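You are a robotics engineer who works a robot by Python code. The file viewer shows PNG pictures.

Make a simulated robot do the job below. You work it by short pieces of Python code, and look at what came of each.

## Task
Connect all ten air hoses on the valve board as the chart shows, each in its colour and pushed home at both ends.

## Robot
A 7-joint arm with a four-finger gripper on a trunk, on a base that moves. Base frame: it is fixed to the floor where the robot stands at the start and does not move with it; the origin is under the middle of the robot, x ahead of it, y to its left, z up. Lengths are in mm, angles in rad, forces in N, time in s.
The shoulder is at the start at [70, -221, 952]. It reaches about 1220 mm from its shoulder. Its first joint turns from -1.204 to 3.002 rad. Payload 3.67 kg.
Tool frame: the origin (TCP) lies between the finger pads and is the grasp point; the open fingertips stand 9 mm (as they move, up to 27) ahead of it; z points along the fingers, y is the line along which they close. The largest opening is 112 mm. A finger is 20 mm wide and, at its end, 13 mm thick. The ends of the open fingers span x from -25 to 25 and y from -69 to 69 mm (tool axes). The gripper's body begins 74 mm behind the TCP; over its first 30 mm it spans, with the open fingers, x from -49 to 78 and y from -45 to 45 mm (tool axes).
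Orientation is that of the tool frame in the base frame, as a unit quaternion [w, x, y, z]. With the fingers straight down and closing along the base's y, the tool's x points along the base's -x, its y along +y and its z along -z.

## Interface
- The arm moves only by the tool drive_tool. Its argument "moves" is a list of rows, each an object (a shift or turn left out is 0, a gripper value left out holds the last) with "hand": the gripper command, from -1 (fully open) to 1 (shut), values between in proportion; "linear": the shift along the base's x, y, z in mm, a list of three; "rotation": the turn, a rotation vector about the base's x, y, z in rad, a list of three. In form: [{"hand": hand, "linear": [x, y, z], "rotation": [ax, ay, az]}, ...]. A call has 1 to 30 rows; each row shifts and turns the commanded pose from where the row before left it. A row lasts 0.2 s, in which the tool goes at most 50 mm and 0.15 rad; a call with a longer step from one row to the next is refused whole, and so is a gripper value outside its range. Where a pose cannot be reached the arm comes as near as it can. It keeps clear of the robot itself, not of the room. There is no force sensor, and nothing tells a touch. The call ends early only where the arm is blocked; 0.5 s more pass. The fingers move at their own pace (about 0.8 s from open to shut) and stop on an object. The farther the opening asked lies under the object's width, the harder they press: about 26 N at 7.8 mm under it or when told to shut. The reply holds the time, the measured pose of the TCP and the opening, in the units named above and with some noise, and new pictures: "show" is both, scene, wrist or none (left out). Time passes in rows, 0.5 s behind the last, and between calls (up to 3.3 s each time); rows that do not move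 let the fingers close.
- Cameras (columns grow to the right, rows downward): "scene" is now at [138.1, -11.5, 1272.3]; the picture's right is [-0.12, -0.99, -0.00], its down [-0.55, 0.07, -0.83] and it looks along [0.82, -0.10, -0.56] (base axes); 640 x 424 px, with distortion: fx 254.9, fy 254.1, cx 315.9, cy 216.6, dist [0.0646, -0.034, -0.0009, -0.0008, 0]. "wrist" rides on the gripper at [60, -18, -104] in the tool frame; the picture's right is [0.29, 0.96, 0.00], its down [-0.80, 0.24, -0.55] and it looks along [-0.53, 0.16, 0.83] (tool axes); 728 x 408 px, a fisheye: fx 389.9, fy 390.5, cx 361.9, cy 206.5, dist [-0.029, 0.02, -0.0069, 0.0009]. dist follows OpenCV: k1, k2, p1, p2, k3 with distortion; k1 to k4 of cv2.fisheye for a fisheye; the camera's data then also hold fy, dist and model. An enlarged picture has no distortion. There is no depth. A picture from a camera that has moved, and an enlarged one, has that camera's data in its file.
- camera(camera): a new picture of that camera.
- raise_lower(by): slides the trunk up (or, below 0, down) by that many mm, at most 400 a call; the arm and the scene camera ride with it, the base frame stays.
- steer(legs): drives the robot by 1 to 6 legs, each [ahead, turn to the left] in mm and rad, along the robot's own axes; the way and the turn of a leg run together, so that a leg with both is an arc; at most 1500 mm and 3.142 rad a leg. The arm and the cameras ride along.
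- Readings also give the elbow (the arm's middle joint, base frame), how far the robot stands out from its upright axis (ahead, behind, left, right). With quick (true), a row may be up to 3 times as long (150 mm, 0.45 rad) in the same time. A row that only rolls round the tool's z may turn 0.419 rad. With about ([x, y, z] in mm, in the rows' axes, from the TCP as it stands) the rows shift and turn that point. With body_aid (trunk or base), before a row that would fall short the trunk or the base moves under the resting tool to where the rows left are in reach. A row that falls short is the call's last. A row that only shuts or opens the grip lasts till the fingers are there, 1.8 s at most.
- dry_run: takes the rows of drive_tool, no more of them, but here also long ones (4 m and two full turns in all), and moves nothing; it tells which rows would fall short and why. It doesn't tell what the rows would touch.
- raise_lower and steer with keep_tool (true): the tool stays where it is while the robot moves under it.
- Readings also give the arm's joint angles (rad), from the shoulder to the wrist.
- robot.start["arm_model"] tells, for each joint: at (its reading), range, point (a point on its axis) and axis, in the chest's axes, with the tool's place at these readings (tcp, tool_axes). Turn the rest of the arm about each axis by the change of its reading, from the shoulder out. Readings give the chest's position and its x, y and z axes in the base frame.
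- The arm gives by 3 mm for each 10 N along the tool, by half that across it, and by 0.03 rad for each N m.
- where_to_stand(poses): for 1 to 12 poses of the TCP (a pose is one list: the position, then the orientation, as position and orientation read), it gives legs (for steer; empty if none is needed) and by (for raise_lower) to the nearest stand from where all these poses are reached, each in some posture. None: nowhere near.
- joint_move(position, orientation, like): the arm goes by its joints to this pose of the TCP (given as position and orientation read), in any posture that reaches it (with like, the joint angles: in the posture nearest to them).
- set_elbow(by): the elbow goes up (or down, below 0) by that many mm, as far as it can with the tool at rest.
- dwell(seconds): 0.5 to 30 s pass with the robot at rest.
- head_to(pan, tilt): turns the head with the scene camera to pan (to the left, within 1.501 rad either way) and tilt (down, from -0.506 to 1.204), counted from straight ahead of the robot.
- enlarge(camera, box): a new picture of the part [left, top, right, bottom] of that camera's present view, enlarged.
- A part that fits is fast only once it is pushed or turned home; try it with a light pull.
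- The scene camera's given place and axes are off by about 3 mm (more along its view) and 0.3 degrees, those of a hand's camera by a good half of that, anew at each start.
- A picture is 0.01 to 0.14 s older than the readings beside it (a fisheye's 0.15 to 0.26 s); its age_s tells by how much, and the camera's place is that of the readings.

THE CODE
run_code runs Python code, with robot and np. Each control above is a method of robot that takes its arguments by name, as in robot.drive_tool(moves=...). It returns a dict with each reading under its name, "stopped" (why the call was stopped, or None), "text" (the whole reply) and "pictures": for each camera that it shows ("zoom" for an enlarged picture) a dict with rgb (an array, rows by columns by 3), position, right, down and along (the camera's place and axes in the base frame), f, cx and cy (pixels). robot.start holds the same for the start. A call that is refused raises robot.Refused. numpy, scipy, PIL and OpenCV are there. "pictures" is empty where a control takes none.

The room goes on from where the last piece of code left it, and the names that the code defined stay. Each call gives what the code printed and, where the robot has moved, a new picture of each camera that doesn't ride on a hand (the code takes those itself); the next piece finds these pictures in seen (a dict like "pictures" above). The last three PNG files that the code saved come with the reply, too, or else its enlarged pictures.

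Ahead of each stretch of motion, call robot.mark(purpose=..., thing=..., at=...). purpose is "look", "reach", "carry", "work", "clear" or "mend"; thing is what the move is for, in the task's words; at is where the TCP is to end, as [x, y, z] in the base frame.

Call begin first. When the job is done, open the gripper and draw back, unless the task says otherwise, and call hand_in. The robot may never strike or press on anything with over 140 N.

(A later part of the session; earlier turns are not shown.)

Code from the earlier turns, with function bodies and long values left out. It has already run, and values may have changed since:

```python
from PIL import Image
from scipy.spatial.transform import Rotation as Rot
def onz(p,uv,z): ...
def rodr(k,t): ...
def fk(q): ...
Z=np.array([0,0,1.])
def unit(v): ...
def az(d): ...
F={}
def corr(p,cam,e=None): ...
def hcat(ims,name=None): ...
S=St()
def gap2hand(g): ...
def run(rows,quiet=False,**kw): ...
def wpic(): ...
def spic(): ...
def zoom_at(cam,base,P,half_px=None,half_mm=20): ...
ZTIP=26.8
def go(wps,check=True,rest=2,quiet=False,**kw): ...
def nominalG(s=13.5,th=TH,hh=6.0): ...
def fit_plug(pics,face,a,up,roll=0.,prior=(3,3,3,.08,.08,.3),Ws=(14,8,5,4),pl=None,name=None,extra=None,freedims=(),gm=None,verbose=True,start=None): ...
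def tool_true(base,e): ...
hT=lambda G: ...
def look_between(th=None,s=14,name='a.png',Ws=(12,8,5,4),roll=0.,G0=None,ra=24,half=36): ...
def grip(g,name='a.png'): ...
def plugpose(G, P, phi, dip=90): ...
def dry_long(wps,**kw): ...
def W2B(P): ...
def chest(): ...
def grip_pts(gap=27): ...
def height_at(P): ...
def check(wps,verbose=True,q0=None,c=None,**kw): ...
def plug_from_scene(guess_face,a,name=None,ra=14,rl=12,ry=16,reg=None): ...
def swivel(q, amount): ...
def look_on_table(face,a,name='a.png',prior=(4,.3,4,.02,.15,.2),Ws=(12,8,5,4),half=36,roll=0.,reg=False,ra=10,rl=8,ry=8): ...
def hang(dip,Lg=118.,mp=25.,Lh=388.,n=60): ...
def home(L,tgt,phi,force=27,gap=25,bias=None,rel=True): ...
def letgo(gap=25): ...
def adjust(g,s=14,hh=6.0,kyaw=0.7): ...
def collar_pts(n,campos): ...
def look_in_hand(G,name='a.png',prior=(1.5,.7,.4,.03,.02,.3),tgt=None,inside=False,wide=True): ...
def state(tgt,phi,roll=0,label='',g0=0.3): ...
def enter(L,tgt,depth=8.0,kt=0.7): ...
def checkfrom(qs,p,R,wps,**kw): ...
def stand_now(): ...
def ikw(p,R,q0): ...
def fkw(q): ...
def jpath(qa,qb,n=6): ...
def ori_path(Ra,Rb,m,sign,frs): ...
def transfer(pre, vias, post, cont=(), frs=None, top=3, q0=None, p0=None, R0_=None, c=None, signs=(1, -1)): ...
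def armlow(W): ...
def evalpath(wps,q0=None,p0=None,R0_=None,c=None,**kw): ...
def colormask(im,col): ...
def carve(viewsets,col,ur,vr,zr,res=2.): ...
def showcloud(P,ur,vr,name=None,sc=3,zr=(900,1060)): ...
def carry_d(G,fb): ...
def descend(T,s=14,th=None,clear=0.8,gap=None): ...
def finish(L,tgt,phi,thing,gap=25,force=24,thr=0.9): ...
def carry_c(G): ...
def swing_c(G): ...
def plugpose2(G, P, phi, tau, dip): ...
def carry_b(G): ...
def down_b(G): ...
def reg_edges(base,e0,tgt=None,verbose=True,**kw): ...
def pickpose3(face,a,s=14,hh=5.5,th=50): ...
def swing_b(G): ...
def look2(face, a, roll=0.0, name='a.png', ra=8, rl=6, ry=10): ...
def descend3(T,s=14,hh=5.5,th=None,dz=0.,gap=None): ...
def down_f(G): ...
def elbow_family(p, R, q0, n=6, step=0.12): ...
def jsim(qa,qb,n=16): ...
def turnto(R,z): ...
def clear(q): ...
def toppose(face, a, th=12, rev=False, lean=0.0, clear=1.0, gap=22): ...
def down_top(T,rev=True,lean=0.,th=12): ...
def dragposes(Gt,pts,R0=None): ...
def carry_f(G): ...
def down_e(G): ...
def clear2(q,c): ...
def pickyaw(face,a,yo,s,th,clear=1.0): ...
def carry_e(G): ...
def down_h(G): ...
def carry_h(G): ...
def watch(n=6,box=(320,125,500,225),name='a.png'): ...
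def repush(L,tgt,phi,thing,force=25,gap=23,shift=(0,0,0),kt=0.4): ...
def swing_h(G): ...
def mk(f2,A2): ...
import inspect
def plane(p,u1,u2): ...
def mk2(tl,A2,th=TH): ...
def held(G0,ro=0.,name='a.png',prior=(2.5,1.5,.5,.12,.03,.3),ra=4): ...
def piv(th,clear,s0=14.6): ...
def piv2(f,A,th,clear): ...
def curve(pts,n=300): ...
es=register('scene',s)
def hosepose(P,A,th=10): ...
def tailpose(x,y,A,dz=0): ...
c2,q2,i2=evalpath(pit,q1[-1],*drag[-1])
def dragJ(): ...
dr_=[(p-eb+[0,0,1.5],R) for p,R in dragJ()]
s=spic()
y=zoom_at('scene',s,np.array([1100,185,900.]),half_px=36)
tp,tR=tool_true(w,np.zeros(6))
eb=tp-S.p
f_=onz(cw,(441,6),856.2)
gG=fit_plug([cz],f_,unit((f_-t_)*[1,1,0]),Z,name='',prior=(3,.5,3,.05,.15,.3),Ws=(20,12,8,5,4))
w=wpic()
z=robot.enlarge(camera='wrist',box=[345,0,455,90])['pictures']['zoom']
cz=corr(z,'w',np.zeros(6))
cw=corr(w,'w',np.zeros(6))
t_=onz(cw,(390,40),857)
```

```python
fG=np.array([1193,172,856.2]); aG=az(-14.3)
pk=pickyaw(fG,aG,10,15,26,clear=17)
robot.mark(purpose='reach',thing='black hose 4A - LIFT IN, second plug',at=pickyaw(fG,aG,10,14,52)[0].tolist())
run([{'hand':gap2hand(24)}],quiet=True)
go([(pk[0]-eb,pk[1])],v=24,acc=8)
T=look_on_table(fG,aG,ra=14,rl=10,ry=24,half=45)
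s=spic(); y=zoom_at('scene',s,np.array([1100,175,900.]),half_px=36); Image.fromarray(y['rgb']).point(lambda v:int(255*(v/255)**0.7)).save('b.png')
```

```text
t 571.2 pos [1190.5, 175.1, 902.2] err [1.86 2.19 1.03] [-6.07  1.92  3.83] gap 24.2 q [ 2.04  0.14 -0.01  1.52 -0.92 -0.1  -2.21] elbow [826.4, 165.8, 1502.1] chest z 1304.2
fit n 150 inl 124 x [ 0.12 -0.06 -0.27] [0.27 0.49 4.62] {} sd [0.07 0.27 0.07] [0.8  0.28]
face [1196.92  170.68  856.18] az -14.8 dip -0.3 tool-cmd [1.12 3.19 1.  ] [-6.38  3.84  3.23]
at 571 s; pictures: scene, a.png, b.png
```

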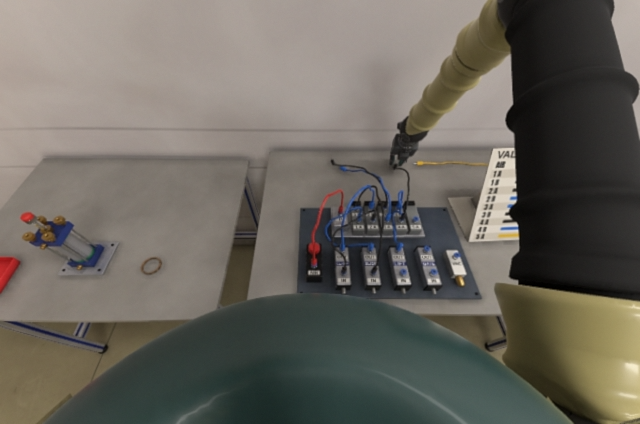

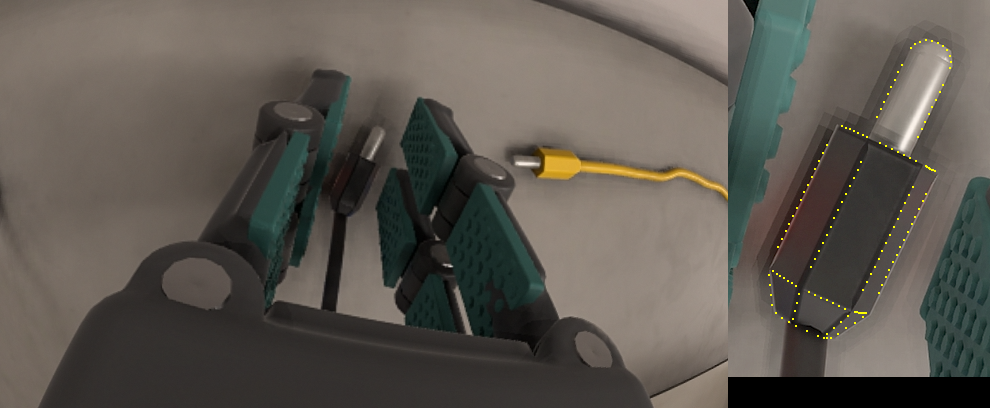

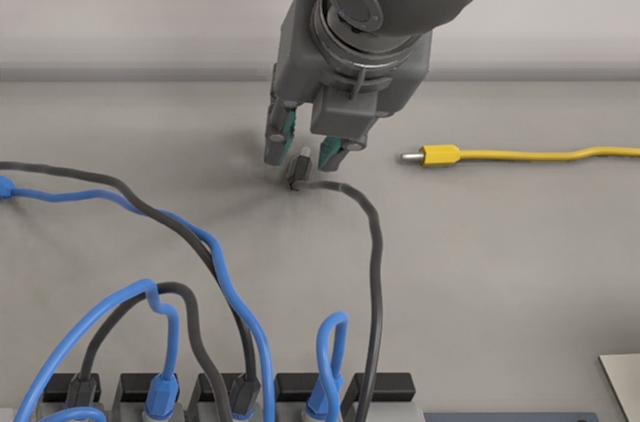

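```python
g=T['g']; eb=T['tp']-S.p
ws=[pickyaw(g['face'],g['a'],9,14,33,clear=3.5),pickyaw(g['face']+g['a']*1,g['a'],10,14,43,clear=2.2),pickyaw(g['face']+g['a']*2,g['a'],10,14,52.5,clear=1.8)]
ws=[(p-eb,R) for p,R in ws]; print(evalpath(ws)[2])
go(ws,v=22,w=0.09,acc=8); TH=52.5
g=look_between(s=14,ra=14)
```

```text
{'rows': 6, 'miss': 0.1, 'chart': 153, 'low': 3, 'mar': 0.01, 'dq': 0.2, 'elbow': [803, 422, 1390]}
t 573.2 pos [1178.0, 170.2, 887.8] err [-0.09 -0.34  1.16] [-5.13 -4.52 -1.39] gap 24.2 q [ 1.86 -0.32 -0.49  1.7  -0.15  0.65 -2.38] elbow [810.8, 389.6, 1417.0] chest z 1301.6
fit n 155 inl 144 x [ 2.46 -3.59  0.44] [ 1.36 -0.95 -1.99] {} sd [0.26 0.54 0.04] [0.61 0.17]
s 17.2  axis over C1 1.9  y -0.8  th 51.1  yaw 11.0  C2 under face 13.7  C1 z 851.3
at 573 s; pictures: scene, a.png
```

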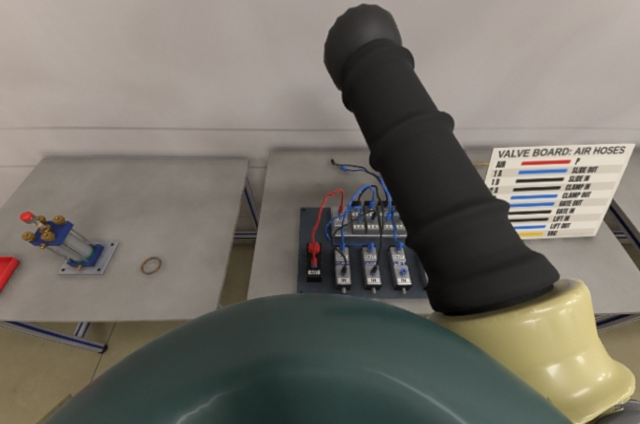

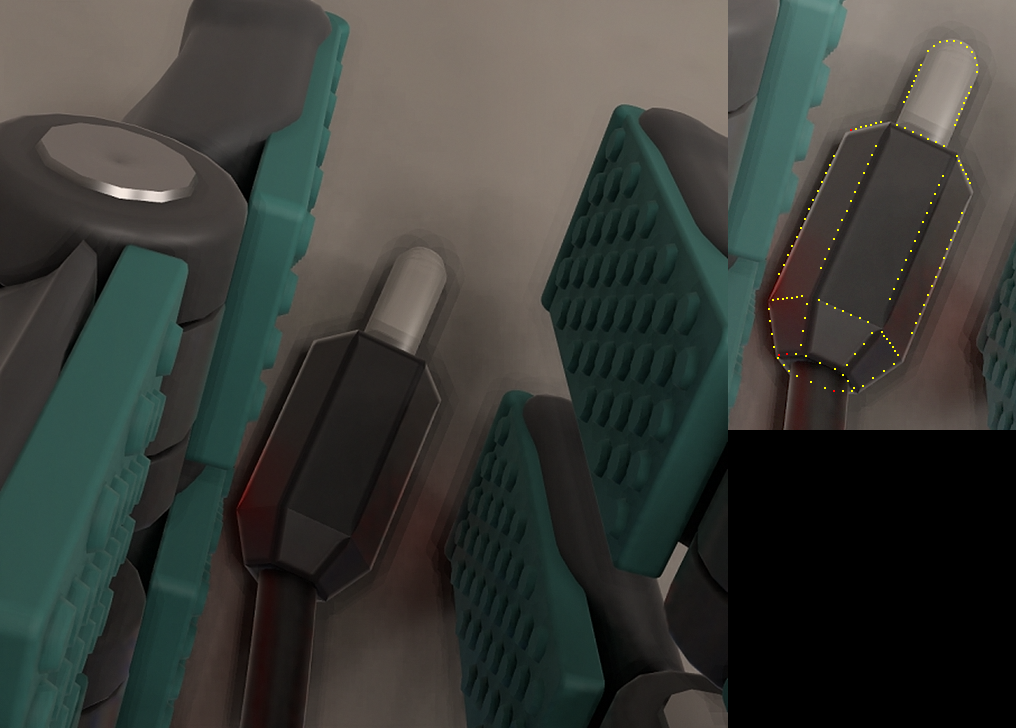

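```python
g['hh']=3.5; g['s']=16.2
adjust(g,14.2,5.5,kyaw=0.2)
g['face']=nominalG(14,52,5.3)['face']; g['a']=nominalG(14,52,5.3)['a']
G=grip(g)
```

```text
t 574.0 pos [1180.2, 172.8, 887.4] err [-0.05  1.21  2.71] [-4.42 -2.67 -0.64] gap 24.2 q [ 1.87 -0.3  -0.45  1.69 -0.08  0.62 -2.45] elbow [814.6, 385.7, 1420.1] chest z 1303.8
t 574.8 pos [1180.4, 172.5, 887.2] err [0.15 0.91 2.51] [-4.42 -2.67 -0.64] gap 15.4 q [ 1.87 -0.3  -0.46  1.69 -0.08  0.62 -2.45] elbow [817.5, 382.5, 1423.2] chest z 1303.8
fit n 108 inl 83 x [ 0.32 -0.47 -0.53] [0.4  2.57 4.56] {} sd [0.24 0.52 0.09] [0.47 0.18]
s 18.4 hh 4.7 y 2.1 th 51.6 C2 under 12.4
at 575 s; pictures: scene, a.png
```

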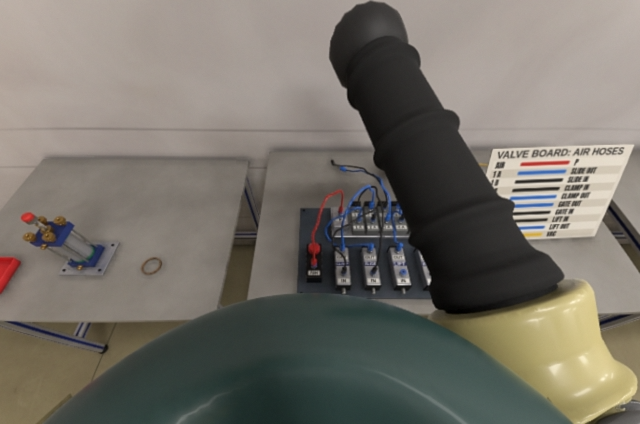

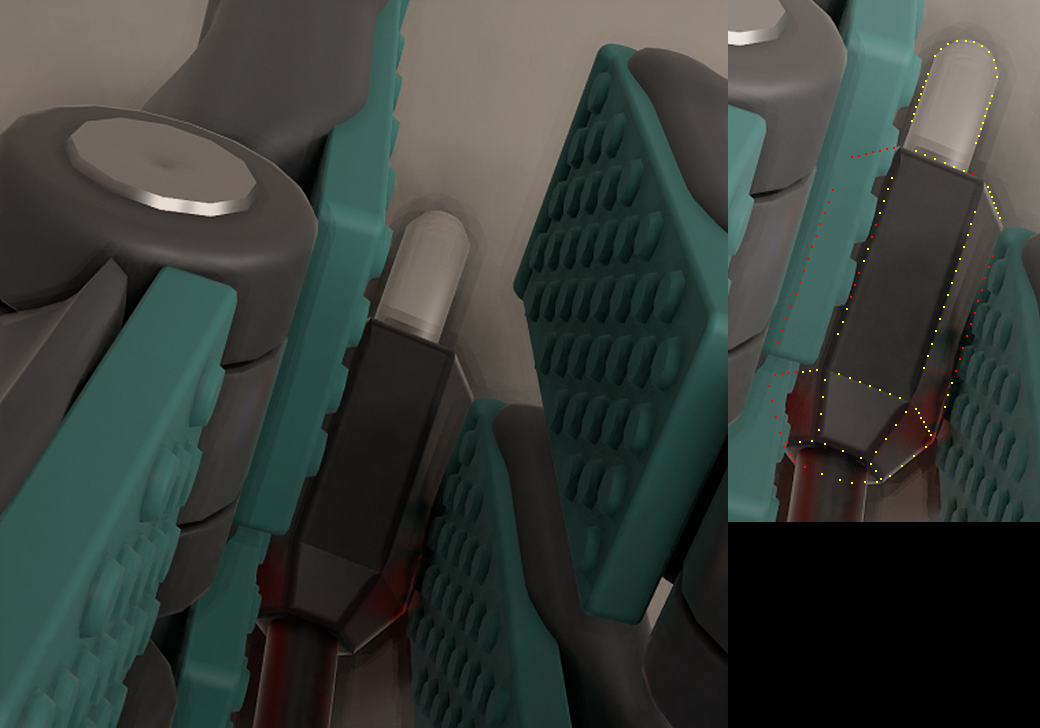

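```python
robot.mark(purpose='mend',thing='black hose 4A - LIFT IN, better grip on the plug',at=(S.p+[4,0,-2]).tolist())
ah=unit((S.R@nominalG(14,52,5)['a'])*[1,1,0]); dR=rodr(Z,np.radians(-2))
run([{'hand':gap2hand(21)}],quiet=True)
go([(S.p+ah*3.5+[0,-1,-2.4],dR@S.R)],v=10,w=0.06,acc=6)
g=look_between(s=14,ra=8)
```

```text
t 576.1 pos [1184.1, 170.9, 886.3] err [0.38 0.73 4.01] [-1.02 -1.95  0.17] gap 21.1 q [ 1.88 -0.29 -0.43  1.68 -0.03  0.59 -2.48] elbow [817.8, 376.6, 1421.3] chest z 1304.0
fit n 141 inl 129 x [ 0.13 -0.91  0.7 ] [ 0.19  1.06 -3.58] {} sd [0.29 0.6  0.08] [0.67 0.18]
s 18.1  axis over C1 4.8  y -1.0  th 52.3  yaw 5.1  C2 under face 12.5  C1 z 849.8
at 576 s; pictures: scene, a.png
```

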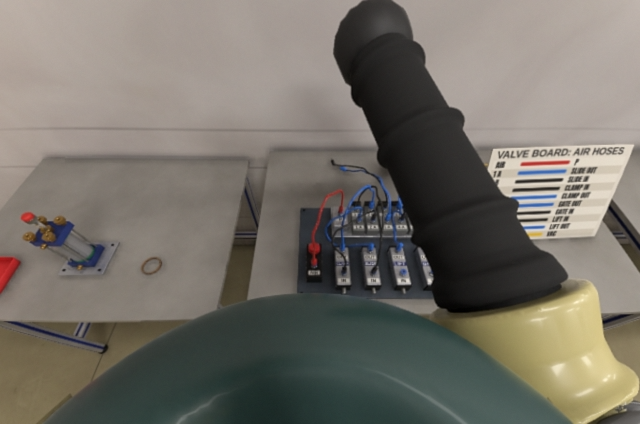

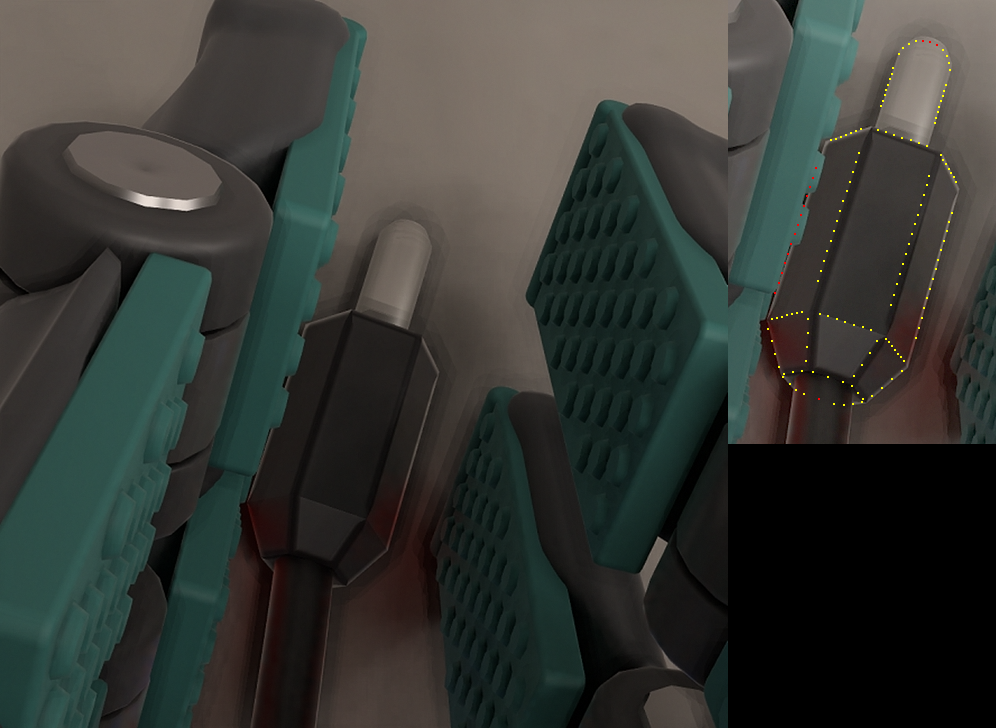

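```python
c1=S.p+S.R@[-25,0,ZTIP]; R0=S.R.copy(); yv=R0[:,1]
def at_c1(c,dth,dy=0): R=rodr(Z,np.radians(dy))@rodr(yv,np.radians(dth))@R0; return c-R@[-25,0,ZTIP],R
ws=[at_c1(c1+[0,0,5],-12,-1),at_c1(c1+ah*5.5+[0,0.7,5],-14,-2),at_c1(c1+ah*5+[0,0.9,2.0],0,-2)]
print([np.degrees(np.arcsin(R[2,0])).round(1) for p,R in ws],evalpath(ws)[2])
go(ws,v=15,w=0.10,acc=8,blend=0.15)
g=look_between(s=14,ra=8)
```

```text
[np.float64(40.5), np.float64(38.5), np.float64(52.5)] {'rows': 6, 'miss': 678.8, 'chart': 148, 'low': 52, 'mar': 0.0, 'dq': 0.6, 'elbow': [824, 389, 1332]}
t 577.9 pos [1187.0, 172.0, 886.7] err [-1.72  1.33  2.41] [ 0.52 -2.06 -4.53] gap 21.1 q [ 1.87 -0.31 -0.45  1.66  0.02  0.56 -2.48] elbow [811.0, 387.2, 1418.4] chest z 1304.6
fit n 157 inl 120 x [-0.64  0.51 -0.12] [0.34 0.04 2.42] {} sd [0.25 0.53 0.07] [0.56 0.17]
s 15.4  axis over C1 6.2  y 0.3  th 52.2  yaw 4.0  C2 under face 15.2  C1 z 849.7
at 578 s; pictures: scene, a.png
```

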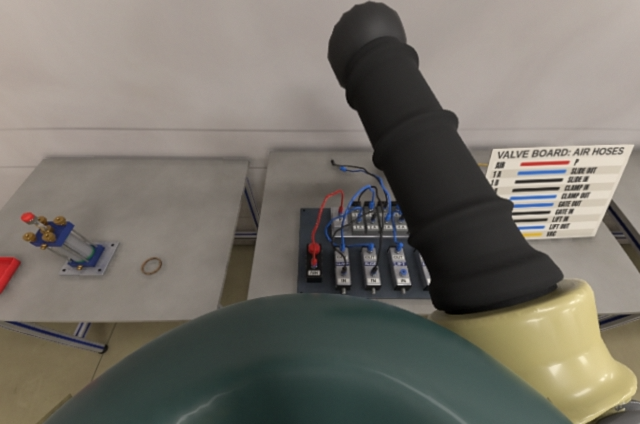

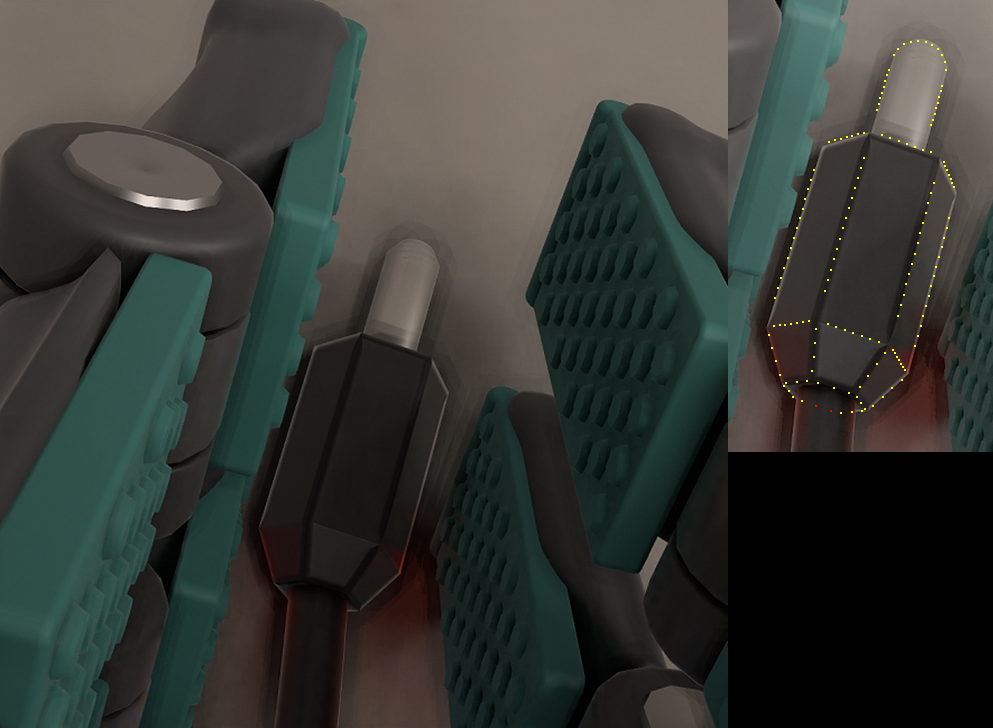

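```python
G=grip(g)
G0_=dict(G); G0_['face']=G['face']*[1,0,1]; G0_['a']=unit(G['a']*[1,0,1]); print(np.degrees(G['a'][1]))
fnow=S.p+S.R@G['face']
for v in ([(fnow+[-12,2,45],352,4),((1120,170,1010),338,40),((1000,178,1120),308,70),((850,170,1125),290,85),((725,182,1040),281,90),((697,196,980),280,90),(F['LIFT IN']+[0,0,24],280,90)],):
    sw=[plugpose(G0_,*x) for x in v]; c3,q3,i3=evalpath(sw); print(i3,q3[-1],dry_long(sw))
```

```text
t 578.6 pos [1188.7, 172.6, 885.7] err [-0.02  1.93  1.41] [-0.22 -0.19 -7.28] gap 15.2 q [ 1.87 -0.31 -0.45  1.66  0.01  0.55 -2.48] elbow [811.0, 387.2, 1418.4] chest z 1304.5
fit n 98 inl 68 x [ 0.34 -0.14  0.14] [1.11 0.92 0.58] {} sd [0.23 0.52 0.1 ] [0.48 0.2 ]
s 15.8 hh 5.9 y 0.7 th 51.0 C2 under 15.6
2.9222177712234094
{'rows': 22, 'miss': 663.0, 'chart': 17, 'low': 27, 'mar': 0.0, 'dq': 0.6, 'elbow': [833, 48, 1413]} [ 1.87  0.36 -0.38  2.05  1.   -1.72 -0.46] (25, 1, 'every row is in reach')
at 579 s; pictures: scene, a.png
```

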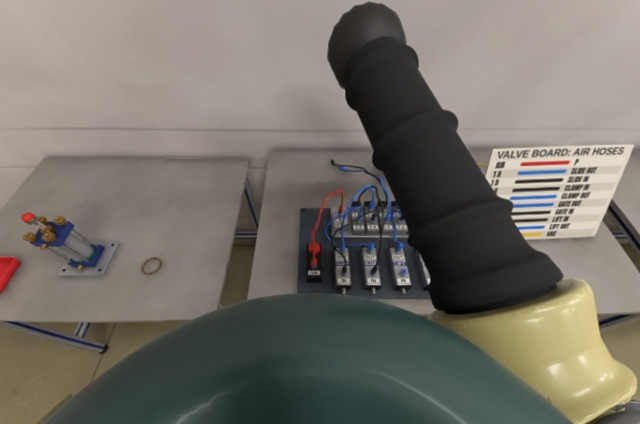

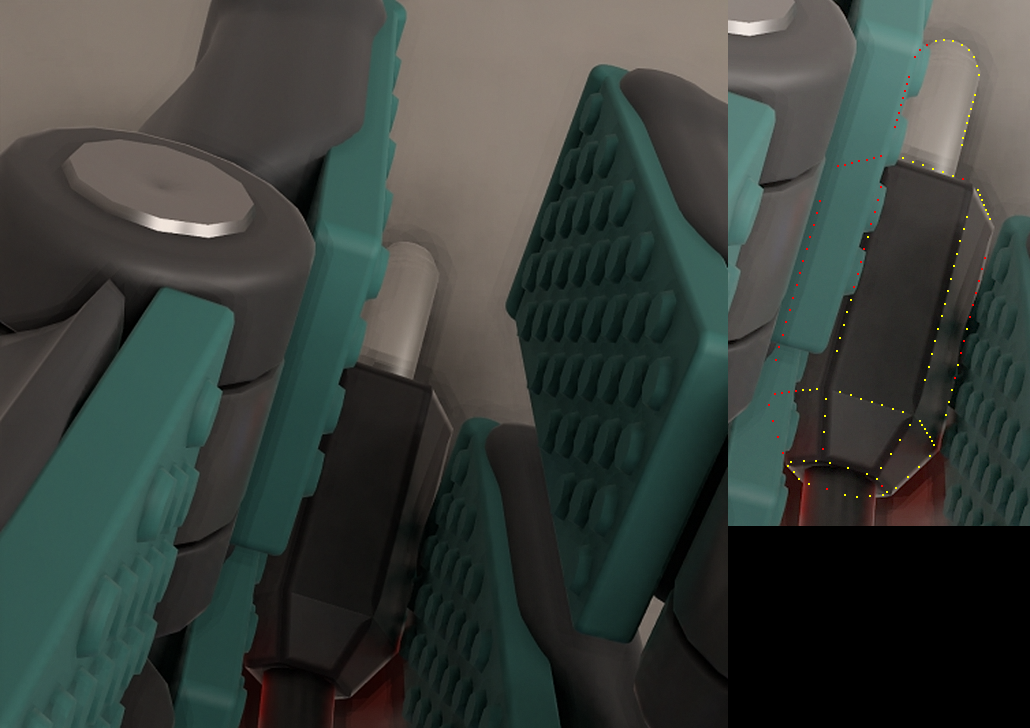

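```python
G=G0_ if False else dict(G)
v=[(fnow+[-12,0,45],352,4),((1120,160,1010),338,40),((1000,150,1125),308,70),((860,120,1135),290,85),((735,135,1060),282,90),((697,190,985),280,90),(F['LIFT IN']+[0,0,24],280,90)]
sw=[plugpose(G,*x) for x in v]
for q0_ in (None,np.array([1.87,-0.3,-0.49,1.69,-0.15,0.62,-2.38]),q2[-1]):
    c3,q3,i3=evalpath(sw,q0_,S.p,S.R) if q0_ is not None else evalpath(sw); print(i3,q3[-1])
print(np.round(q3[::2],2)); print(dry_long(sw))
```

```text
{'rows': 23, 'miss': 657.5, 'chart': 27, 'low': 27, 'mar': 0.0, 'dq': 0.6, 'elbow': [822, 18, 1420]} [ 1.89  0.42 -0.35  2.05  0.97 -1.66 -0.47]
{'rows': 23, 'miss': 662.3, 'chart': 27, 'low': 27, 'mar': 0.0, 'dq': 0.6, 'elbow': [822, 18, 1420]} [ 1.89  0.42 -0.35  2.05  0.97 -1.66 -0.47]
{'rows': 23, 'miss': 581.1, 'chart': 27, 'low': 27, 'mar': 0.0, 'dq': 0.6, 'elbow': [822, 18, 1420]} [ 1.89  0.42 -0.35  2.05  0.97 -1.66 -0.47]
[[ 1.81 -0.4  -0.63  1.54  0.49 -0.03 -1.88]
 [ 1.76 -0.3  -0.83  1.16  0.85 -1.16 -0.76]
 [ 1.79 -0.18 -0.81  1.03  0.87 -1.6  -0.4 ]
 [ 1.81 -0.12 -0.78  0.99  0.85 -1.86 -0.29]
 [ 1.88 -0.06 -0.72  1.09  0.88 -2.01 -0.2 ]
 [ 2.02  0.08 -0.51  1.25  0.82 -2.01 -0.01]
 [ 2.13  0.18 -0.47  1.49  0.85 -2.01  0.04]
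 [ 2.2   0.25 -0.51  1.74  0.88 -1.98 -0.05]
 [ 2.19  0.32 -0.53  1.93  0.88 -1.91 -0.19]
 [ 2.12  0.38 -0.51  2.06  0.88 -1.81 -0.33]
 [ 1.99  0.41 -0.4   2.1   0.94 -1.69 -0.44]
 [ 1.89  0.42 -0.35  2.05  0.97 -1.66 -0.47]]
(25, 1, 'every row is in reach')
at 579 s; pictures: scene
```

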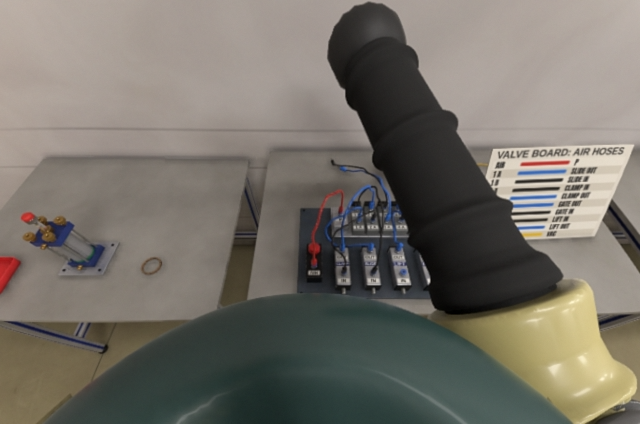

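```python
import types
for n,f in list(globals().items()):
    if isinstance(f,types.FunctionType):
        hit=[x for x in f.__code__.co_names if x in ('R0','c1','yv','ah','dR','v','eb','rel','SP','best','pk','mid','d','a','e','w','s','y','z','m','im','r','c','t','o','A','b','X','u','g','n','k','x','p1','R1','tgt','phi','roll','tail','hp','hk','f','P_','R_','zc','es')]
        import dis
        gl={i.argval for i in dis.get_instructions(f) if i.opname=='LOAD_GLOBAL'}
        hit=[h for h in hit if h in gl]
        if hit: print(n,hit)
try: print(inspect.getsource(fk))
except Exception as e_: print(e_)
print(robot.start['arm_model'].keys() if isinstance(robot.start['arm_model'],dict) else type(robot.start['arm_model']))
```

```text
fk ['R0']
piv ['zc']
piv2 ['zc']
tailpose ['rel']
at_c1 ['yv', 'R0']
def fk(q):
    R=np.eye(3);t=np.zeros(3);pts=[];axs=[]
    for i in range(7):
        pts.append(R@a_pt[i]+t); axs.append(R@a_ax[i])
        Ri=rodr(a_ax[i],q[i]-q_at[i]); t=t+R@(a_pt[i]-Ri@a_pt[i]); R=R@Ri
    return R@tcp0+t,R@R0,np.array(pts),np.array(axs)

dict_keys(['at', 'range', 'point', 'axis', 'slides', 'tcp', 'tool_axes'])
at 579 s; pictures: none, as the robot has not moved
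```

```python
am=robot.start['arm_model']; TA=np.array(am['tool_axes'],float); c_,Rb=chest(); qn=np.array(S.last['joint angles'])
for cand in (TA,TA.T):
    R0=cand; x_,Rq,pts,_=fk(qn); print(np.degrees(np.linalg.norm(Rot.from_matrix(Rb@Rq@S.R.T).as_rotvec())))
    if np.linalg.norm(Rot.from_matrix(Rb@Rq@S.R.T).as_rotvec())<0.05: R0_model=cand.copy()
R0=R0_model
c3,q3,i3=evalpath(sw); print(i3,q3[-1]); print(np.round(q3[::2],2))
```

```text
0.21144571525793607
0.21144571525793607
{'rows': 23, 'miss': 0.1, 'chart': 79, 'low': 28, 'mar': 0.11, 'dq': 0.22, 'elbow': [604, -193, 1542]} [ 2.51  0.89 -0.19  2.38 -0.02 -0.28 -2.28]
[[ 1.91 -0.27 -0.42  1.68 -0.08  0.54 -2.47]
 [ 2.1  -0.11 -0.27  1.73 -0.37  0.31 -2.43]
 [ 2.24  0.1  -0.08  1.7  -0.48 -0.13 -2.45]
 [ 2.32  0.24  0.03  1.65 -0.41 -0.5  -2.48]
 [ 2.39  0.33  0.05  1.66 -0.29 -0.73 -2.43]
 [ 2.47  0.4   0.04  1.68 -0.17 -0.91 -2.34]
 [ 2.58  0.5  -0.02  1.8  -0.07 -0.96 -2.25]
 [ 2.73  0.62 -0.14  1.98 -0.01 -0.91 -2.21]
 [ 2.82  0.7  -0.27  2.16  0.01 -0.77 -2.21]
 [ 2.83  0.78 -0.36  2.32  0.01 -0.59 -2.25]
 [ 2.66  0.85 -0.27  2.4  -0.   -0.36 -2.26]
 [ 2.51  0.89 -0.19  2.38 -0.02 -0.28 -2.28]]
at 579 s; pictures: none, as the robot has not moved
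```

```python
robot.mark(purpose='carry',thing='black hose 4A - LIFT IN',at=sw[-1][0].tolist())
go(sw[:6],rest=1)
z1=robot.enlarge(camera='scene',box=[320,150,500,300])['pictures']['zoom']; Image.fromarray(z1['rgb']).point(lambda v:int(255*(v/255)**0.8)).resize((1280,844),Image.LANCZOS).save('b.png')
w=wpic(); Image.fromarray(w['rgb']).save('a.png')
```

```text
t 583.8 pos [703.0, 159.7, 1009.0] err [ 1.13 -0.32  3.05] [2.04 0.35 2.91] gap 15.2 q [ 2.67  0.83 -0.27  2.41  0.01 -0.36 -2.27] elbow [574.3, -180.7, 1592.5] chest z 1304.5
at 585 s; pictures: scene, b.png, a.png
```

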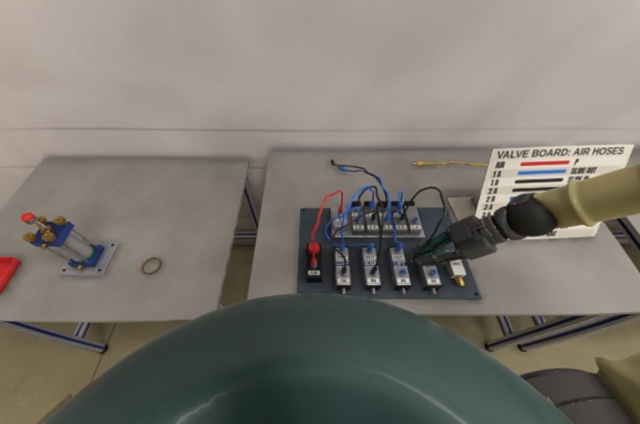

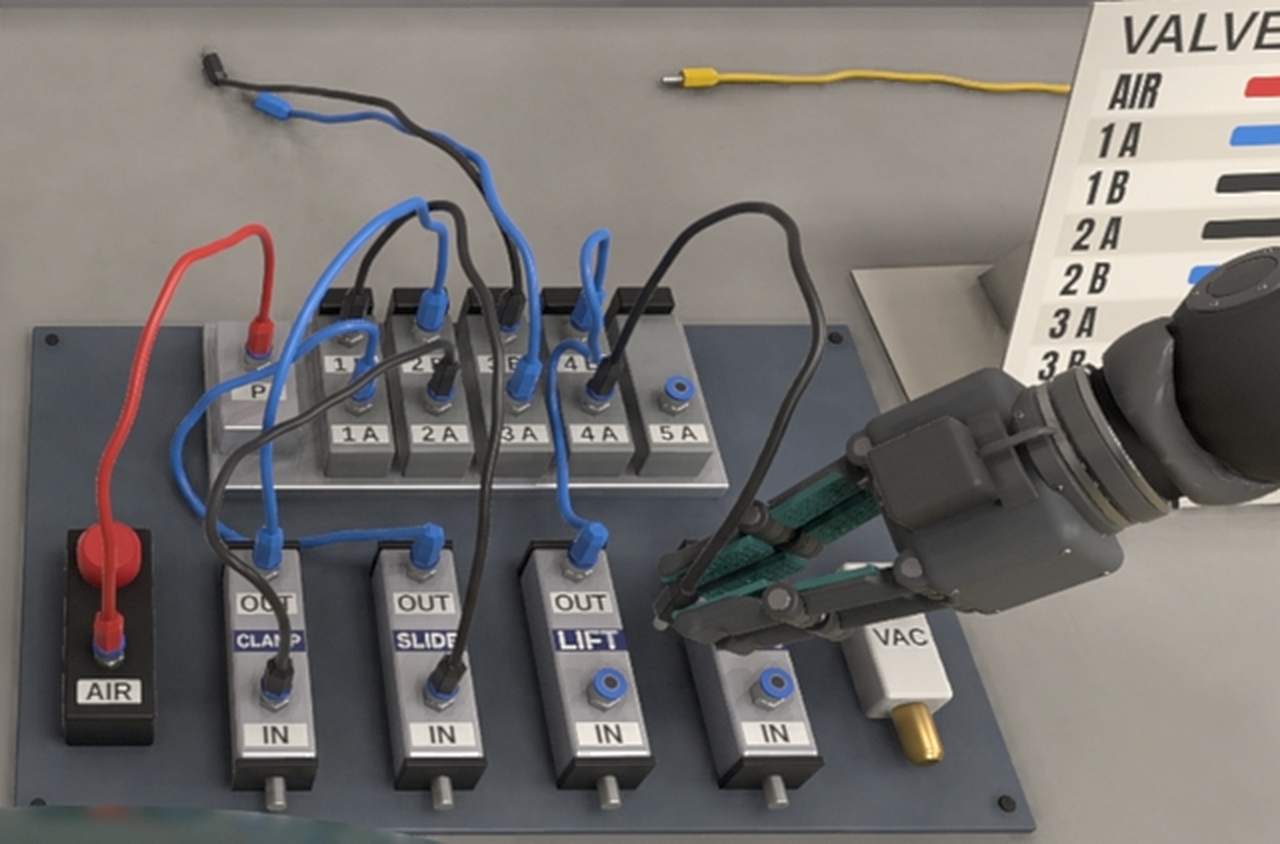

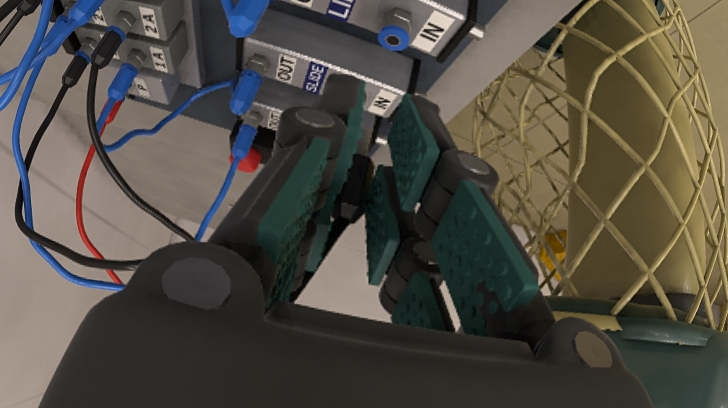

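```python
go(sw[6:],v=30)
L=look_in_hand(G,tgt='LIFT IN',prior=(1.5,1.2,.5,.05,.05,.3))
```

```text
t 585.8 pos [699.7, 169.1, 958.6] err [0.28 2.16 1.67] [2.04 0.35 2.91] gap 15.2 q [ 2.51  0.89 -0.19  2.38 -0.02 -0.28 -2.28] elbow [608.0, -193.8, 1542.0] chest z 1304.5
edges ['SLIDE OUT 25/33', 'LIFT IN 45/47', 'LIFT OUT 26/31', '3A 13/33'] e [-0.38 -0.09 -0.2   0.14 -0.65  0.99]
fit n 82 inl 67 x [ 0.25 -0.57 -0.03] [ 0.63 -1.29  0.3 ] {} sd [0.25 0.61 0.11] [0.59 0.23]
holes 1 tool-cmd [-0.06  0.99  2.45] [2.01 2.1  5.6 ] | tilt [ 1.26 -0.28] th 50.4
tip - hole [ 0.16  1.44 14.08] face above collar 26.28
at 586 s; pictures: scene, a.png
```

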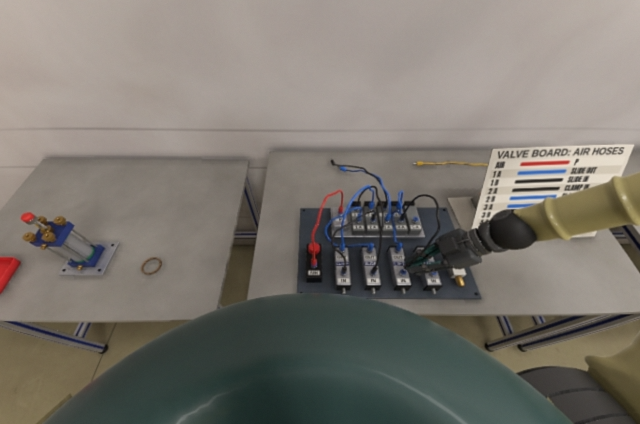

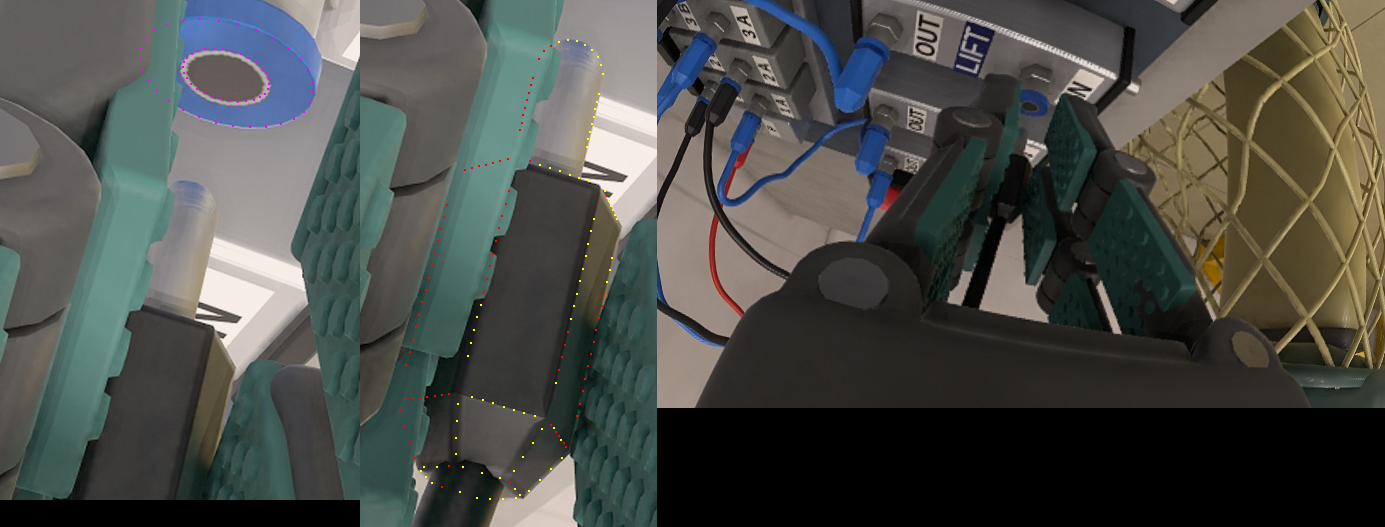

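```python
G['a']=L['g']['a']; G['roll']=L['g']['roll']
robot.mark(purpose='work',thing='black hose 4A - LIFT IN, push the plug home',at=(S.p-[0,0,26]).tolist())
enter(L,'LIFT IN'); L=look_in_hand(G,tgt='LIFT IN',inside=True)
```

```text
t 587.3 pos [699.4, 166.2, 942.1] err [-0.37  0.81  3.63] [-0.19  2.03  5.92] gap 15.2 q [ 2.46  0.91 -0.16  2.36 -0.03 -0.28 -2.28] elbow [616.3, -195.4, 1529.4] chest z 1304.5
edges ['SLIDE IN 0/0', 'SLIDE OUT 25/32', 'LIFT IN 32/34', 'LIFT OUT 31/32', '3A 22/32'] e [-0.76 -0.61  1.65  1.47 -0.33  2.12]
fit n 73 inl 63 x [ 0.16 -0.6  -0.26] [-1.13 -0.15 -0.21] {} sd [0.19 0.45 0.09] [0.65 0.24]
holes 0 tool-cmd [-0.05  1.02  4.9 ] [0.43 2.05 4.54] | tilt [0.33 0.96] th 51.5
tip - hole [ 0.02  0.56 -1.72] face above collar 10.48
at 587 s; pictures: scene, a.png
```

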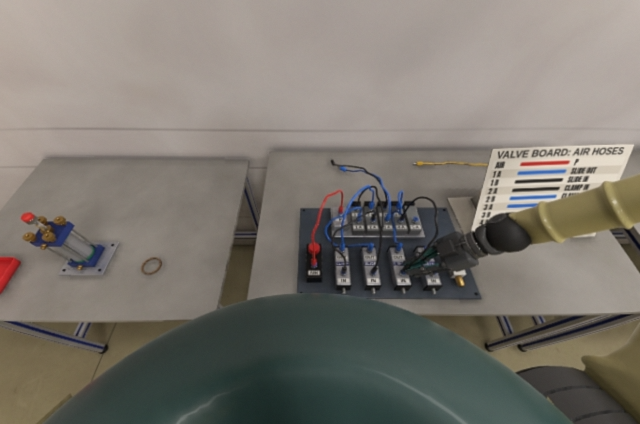

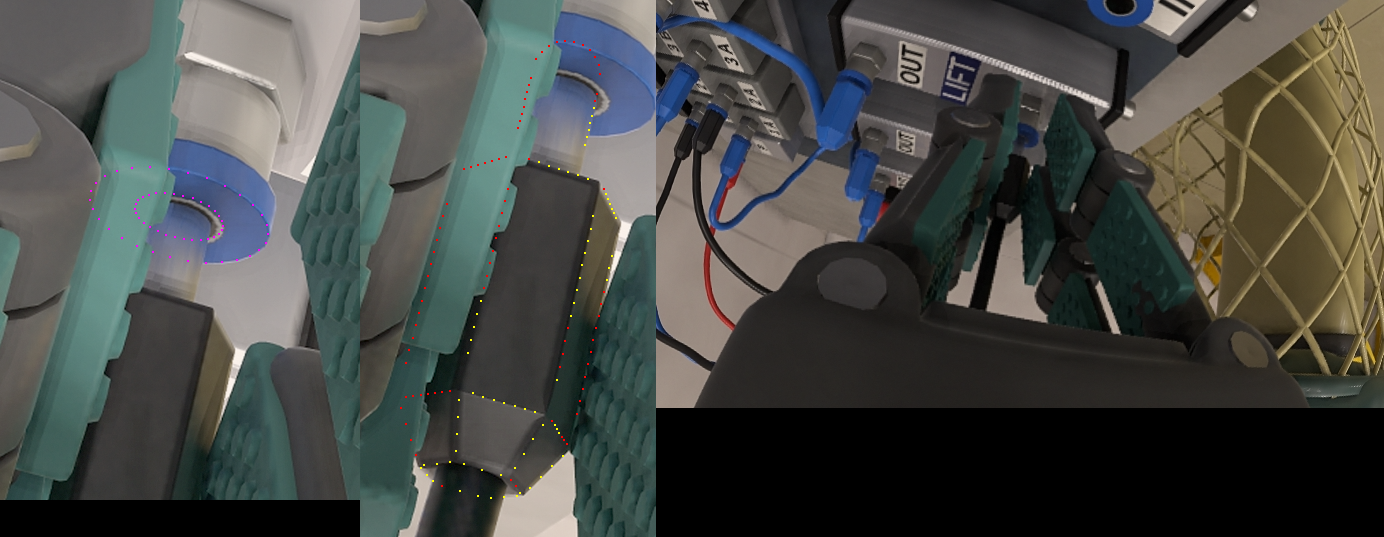

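```python
finish(L,'LIFT IN',280,'black hose 4A - LIFT IN',gap=23,force=23,thr=0.6)
z1=robot.enlarge(camera='scene',box=[320,150,500,300])['pictures']['zoom']; Image.fromarray(z1['rgb']).point(lambda v:int(255*(v/255)**0.8)).resize((1280,844),Image.LANCZOS).save('b.png')
```

```text
t 588.8 pos [697.9, 167.7, 932.4] err [-1.66  0.85  8.86] [19.81  7.35  5.17] gap 15.2 q [ 2.43  0.91 -0.15  2.35 -0.04 -0.27 -2.28] elbow [622.6, -197.1, 1516.2] chest z 1305.3
push gap -0.04 inl 59 tool-cmd [-0.27 -0.24  8.92] rot [20.59  6.42  2.22] face in tool [-10.74   0.03  35.34]
t 589.9 pos [700.4, 166.3, 929.4] err [1.03 0.66 1.71] [-2.43  4.47 -0.77] gap 23.1 q [ 2.42  0.91 -0.14  2.35 -0.04 -0.26 -2.28] elbow [624.2, -195.5, 1519.8] chest z 1304.7
released gap 0.08 inl 101 tool-cmd [0.14 0.68 2.57] rot [-1.5   5.96  2.06] face in tool [-12.75   0.18  33.79]
at 590 s; pictures: scene, a.png, b.png
```

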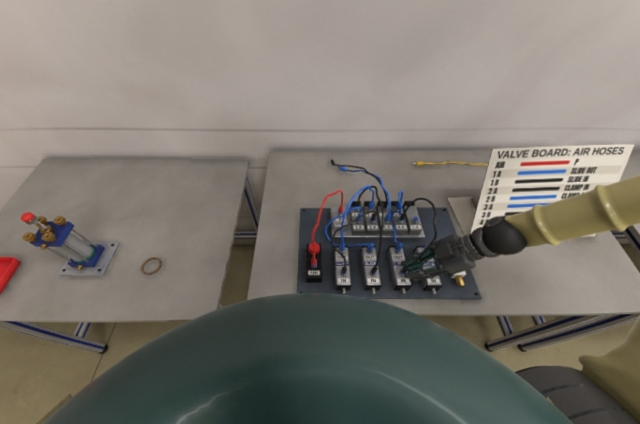

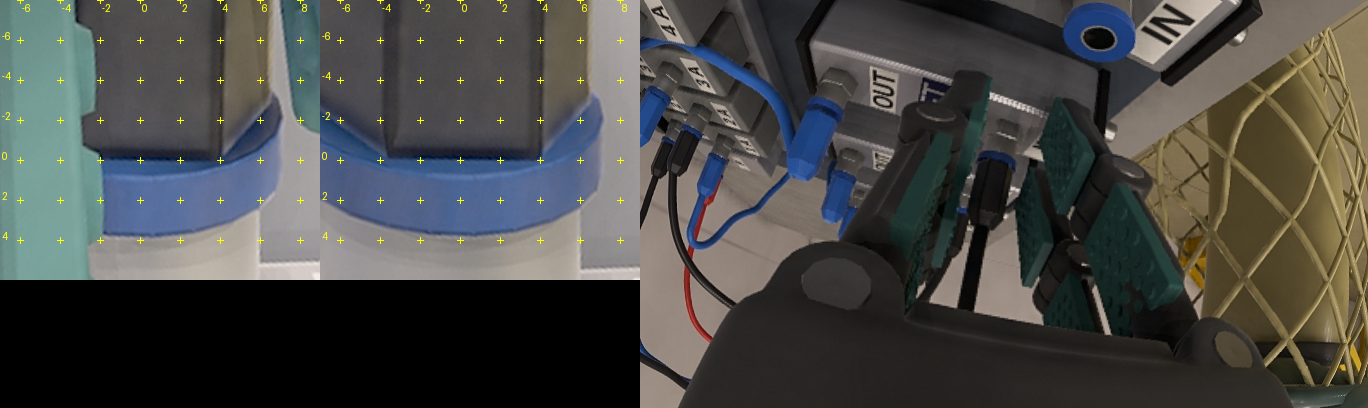

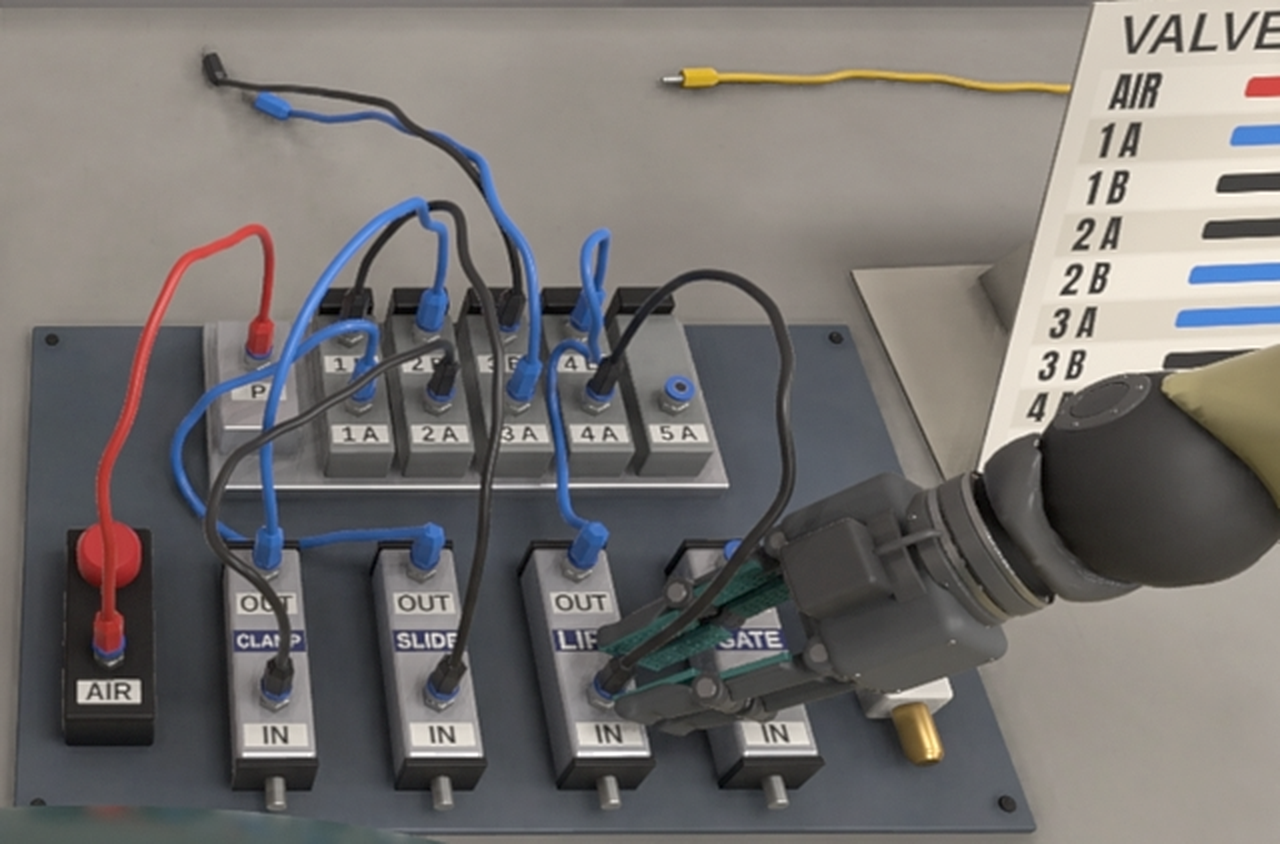

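```python
gY=plug_from_scene(np.array([1223,86,856.2]),az(93),name='a.png',reg=es)
fY,aY=gY['face'],unit(gY['a']*[1,1,0])
ret=[(S.p+[-6,-38,32],S.R),(S.p+[-12,-80,85],S.R)]
for yo,th in ((0,52),(-12,52),(-20,52),(0,25),(0,12)):
    pk=pickyaw(fY,aY,yo,14,th); print(yo,th,'wall u',max(W2B(pk[0]+pk[1]@np.array(c))[0] for c in ((78,45,-74),(78,-45,-74),(-49,45,-74),(-49,-45,-74),(0,50,-200),(0,-50,-200),(0,50,-260),(0,-50,-260))).round())
    w_=transfer(ret,[(760,90,1150),(950,170,1190),(1150,150,1100)],[(pk[0]+[-10,25,110],pk[1]),(pk[0]+[0,0,45],pk[1])],cont=[[pk]],top=2)
```

```text
fit n 146 inl 124 x [-0.26 -0.   -0.32] [-0.04  1.5  -0.22] {} sd [0.19 0.2  0.28] [0.49 0.94]
face [1213.37   85.13  856.19] az 99.5
0 52 wall u 564.0
120 1 [-0.22  0.8  -0.56] [ 1.6   0.34 -0.32  0.6   1.08 -1.64  0.79] {'rows': 28, 'miss': 0.1, 'chart': 20, 'low': 140, 'mar': 0.12, 'dq': 0.17, 'elbow': [850, 62, 1284]} [{'rows': 3, 'miss': 0.1, 'chart': -23, 'low': 90, 'mar': 0.37, 'dq': 0.06, 'elbow': [843, 55, 1232]}]
121 1 [-0.42  0.65 -0.64] [ 1.59  0.32 -0.38  0.6   1.14 -1.65  0.78] {'rows': 28, 'miss': 0.1, 'chart': 20, 'low': 139, 'mar': 0.15, 'dq': 0.17, 'elbow': [851, 68, 1282]} [{'rows': 3, 'miss': 0.1, 'chart': -24, 'low': 89, 'mar': 0.35, 'dq': 0.06, 'elbow': [844, 60, 1230]}]
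-12 52 wall u 545.0
100 1 [-0.26  0.86 -0.43] [ 1.71  0.32 -0.34  0.84  1.18 -1.46  0.79] {'rows': 29, 'miss': 0.1, 'chart': 29, 'low': 144, 'mar': 0.14, 'dq': 0.16, 'elbow': [851, 70, 1338]} [{'rows': 3, 'miss': 0.1, 'chart': -5, 'low': 99, 'mar': 0.55, 'dq': 0.04, 'elbow': [851, 66, 1296]}]
100 1 [-0.35  0.67 -0.66] [ 1.7   0.3  -0.39  0.84  1.22 -1.48  0.78] {'rows': 29, 'miss': 0.1, 'chart': 28, 'low': 144, 'mar': 0.15, 'dq': 0.16, 'elbow': [853, 78, 1336]} [{'rows': 3, 'miss': 0.1, 'chart': -5, 'low': 99, 'mar': 0.53, 'dq': 0.04, 'elbow': [852, 73, 1294]}]
-20 52 wall u 541.0
103 1 [-0.3   0.68 -0.67] [ 1.76  0.29 -0.38  0.97  1.29 -1.37  0.79] {'rows': 30, 'miss': 0.1, 'chart': 26, 'low': 144, 'mar': 0.15, 'dq': 0.15, 'elbow': [851, 81, 1364]} [{'rows': 3, 'miss': 0.1, 'chart': -4, 'low': 99, 'mar': 0.64, 'dq': 0.04, 'elbow': [853, 77, 1324]}]
103 1 [-0.17  0.49 -0.85] [ 1.76  0.3  -0.38  0.97  1.28 -1.37  0.79] {'rows': 30, 'miss': 0.1, 'chart': 26, 'low': 144, 'mar': 0.14, 'dq': 0.16, 'elbow': [851, 80, 1364]} [{'rows': 3, 'miss': 0.1, 'chart': -4, 'low': 99, 'mar': 0.64, 'dq': 0.04, 'elbow': [853, 76, 1324]}]
0 25 wall u 558.0
38 1 [-0.21  0.68 -0.7 ] [ 1.78  0.1  -0.55  0.95  1.   -1.27  0.73] {'rows': 28, 'miss': 0.1, 'chart': 102, 'low': 185, 'mar': 0.12, 'dq': 0.16, 'elbow': [861, 175, 1380]} [{'rows': 3, 'miss': 0.1, 'chart': 77, 'low': 162, 'mar': 0.51, 'dq': 0.03, 'elbow': [864, 169, 1345]}]
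39 1 [-0.28  0.24 -0.93] [ 1.76  0.08 -0.6   0.95  1.05 -1.3   0.72] {'rows': 29, 'miss': 0.1, 'chart': 102, 'low': 185, 'mar': 0.15, 'dq': 0.15, 'elbow': [862, 185, 1374]} [{'rows': 3, 'miss': 0.1, 'chart': 78, 'low': 162, 'mar': 0.49, 'dq': 0.03, 'elbow': [865, 178, 1339]}]
0 12 wall u 555.0
39 1 [-0.2   0.62 -0.76] [ 1.8  -0.03 -0.64  1.05  0.97 -1.12  0.76] {'rows': 29, 'miss': 0.1, 'chart': 120, 'low': 185, 'mar': 0.12, 'dq': 0.16, 'elbow': [857, 238, 1393]} [{'rows': 3, 'miss': 0.1, 'chart': 114, 'low': 174, 'mar': 0.38, 'dq': 0.03, 'elbow': [862, 231, 1360]}]
39 1 [-0.25  0.13 -0.96] [ 1.78 -0.05 -0.69  1.05  1.02 -1.14  0.75] {'rows': 29, 'miss': 0.1, 'chart': 133, 'low': 185, 'mar': 0.15, 'dq': 0.16, 'elbow': [857, 248, 1386]} [{'rows': 3, 'miss': 0.1, 'chart': 115, 'low': 174, 'mar': 0.36, 'dq': 0.03, 'elbow': [862, 241, 1353]}]
at 590 s; pictures: a.png
```

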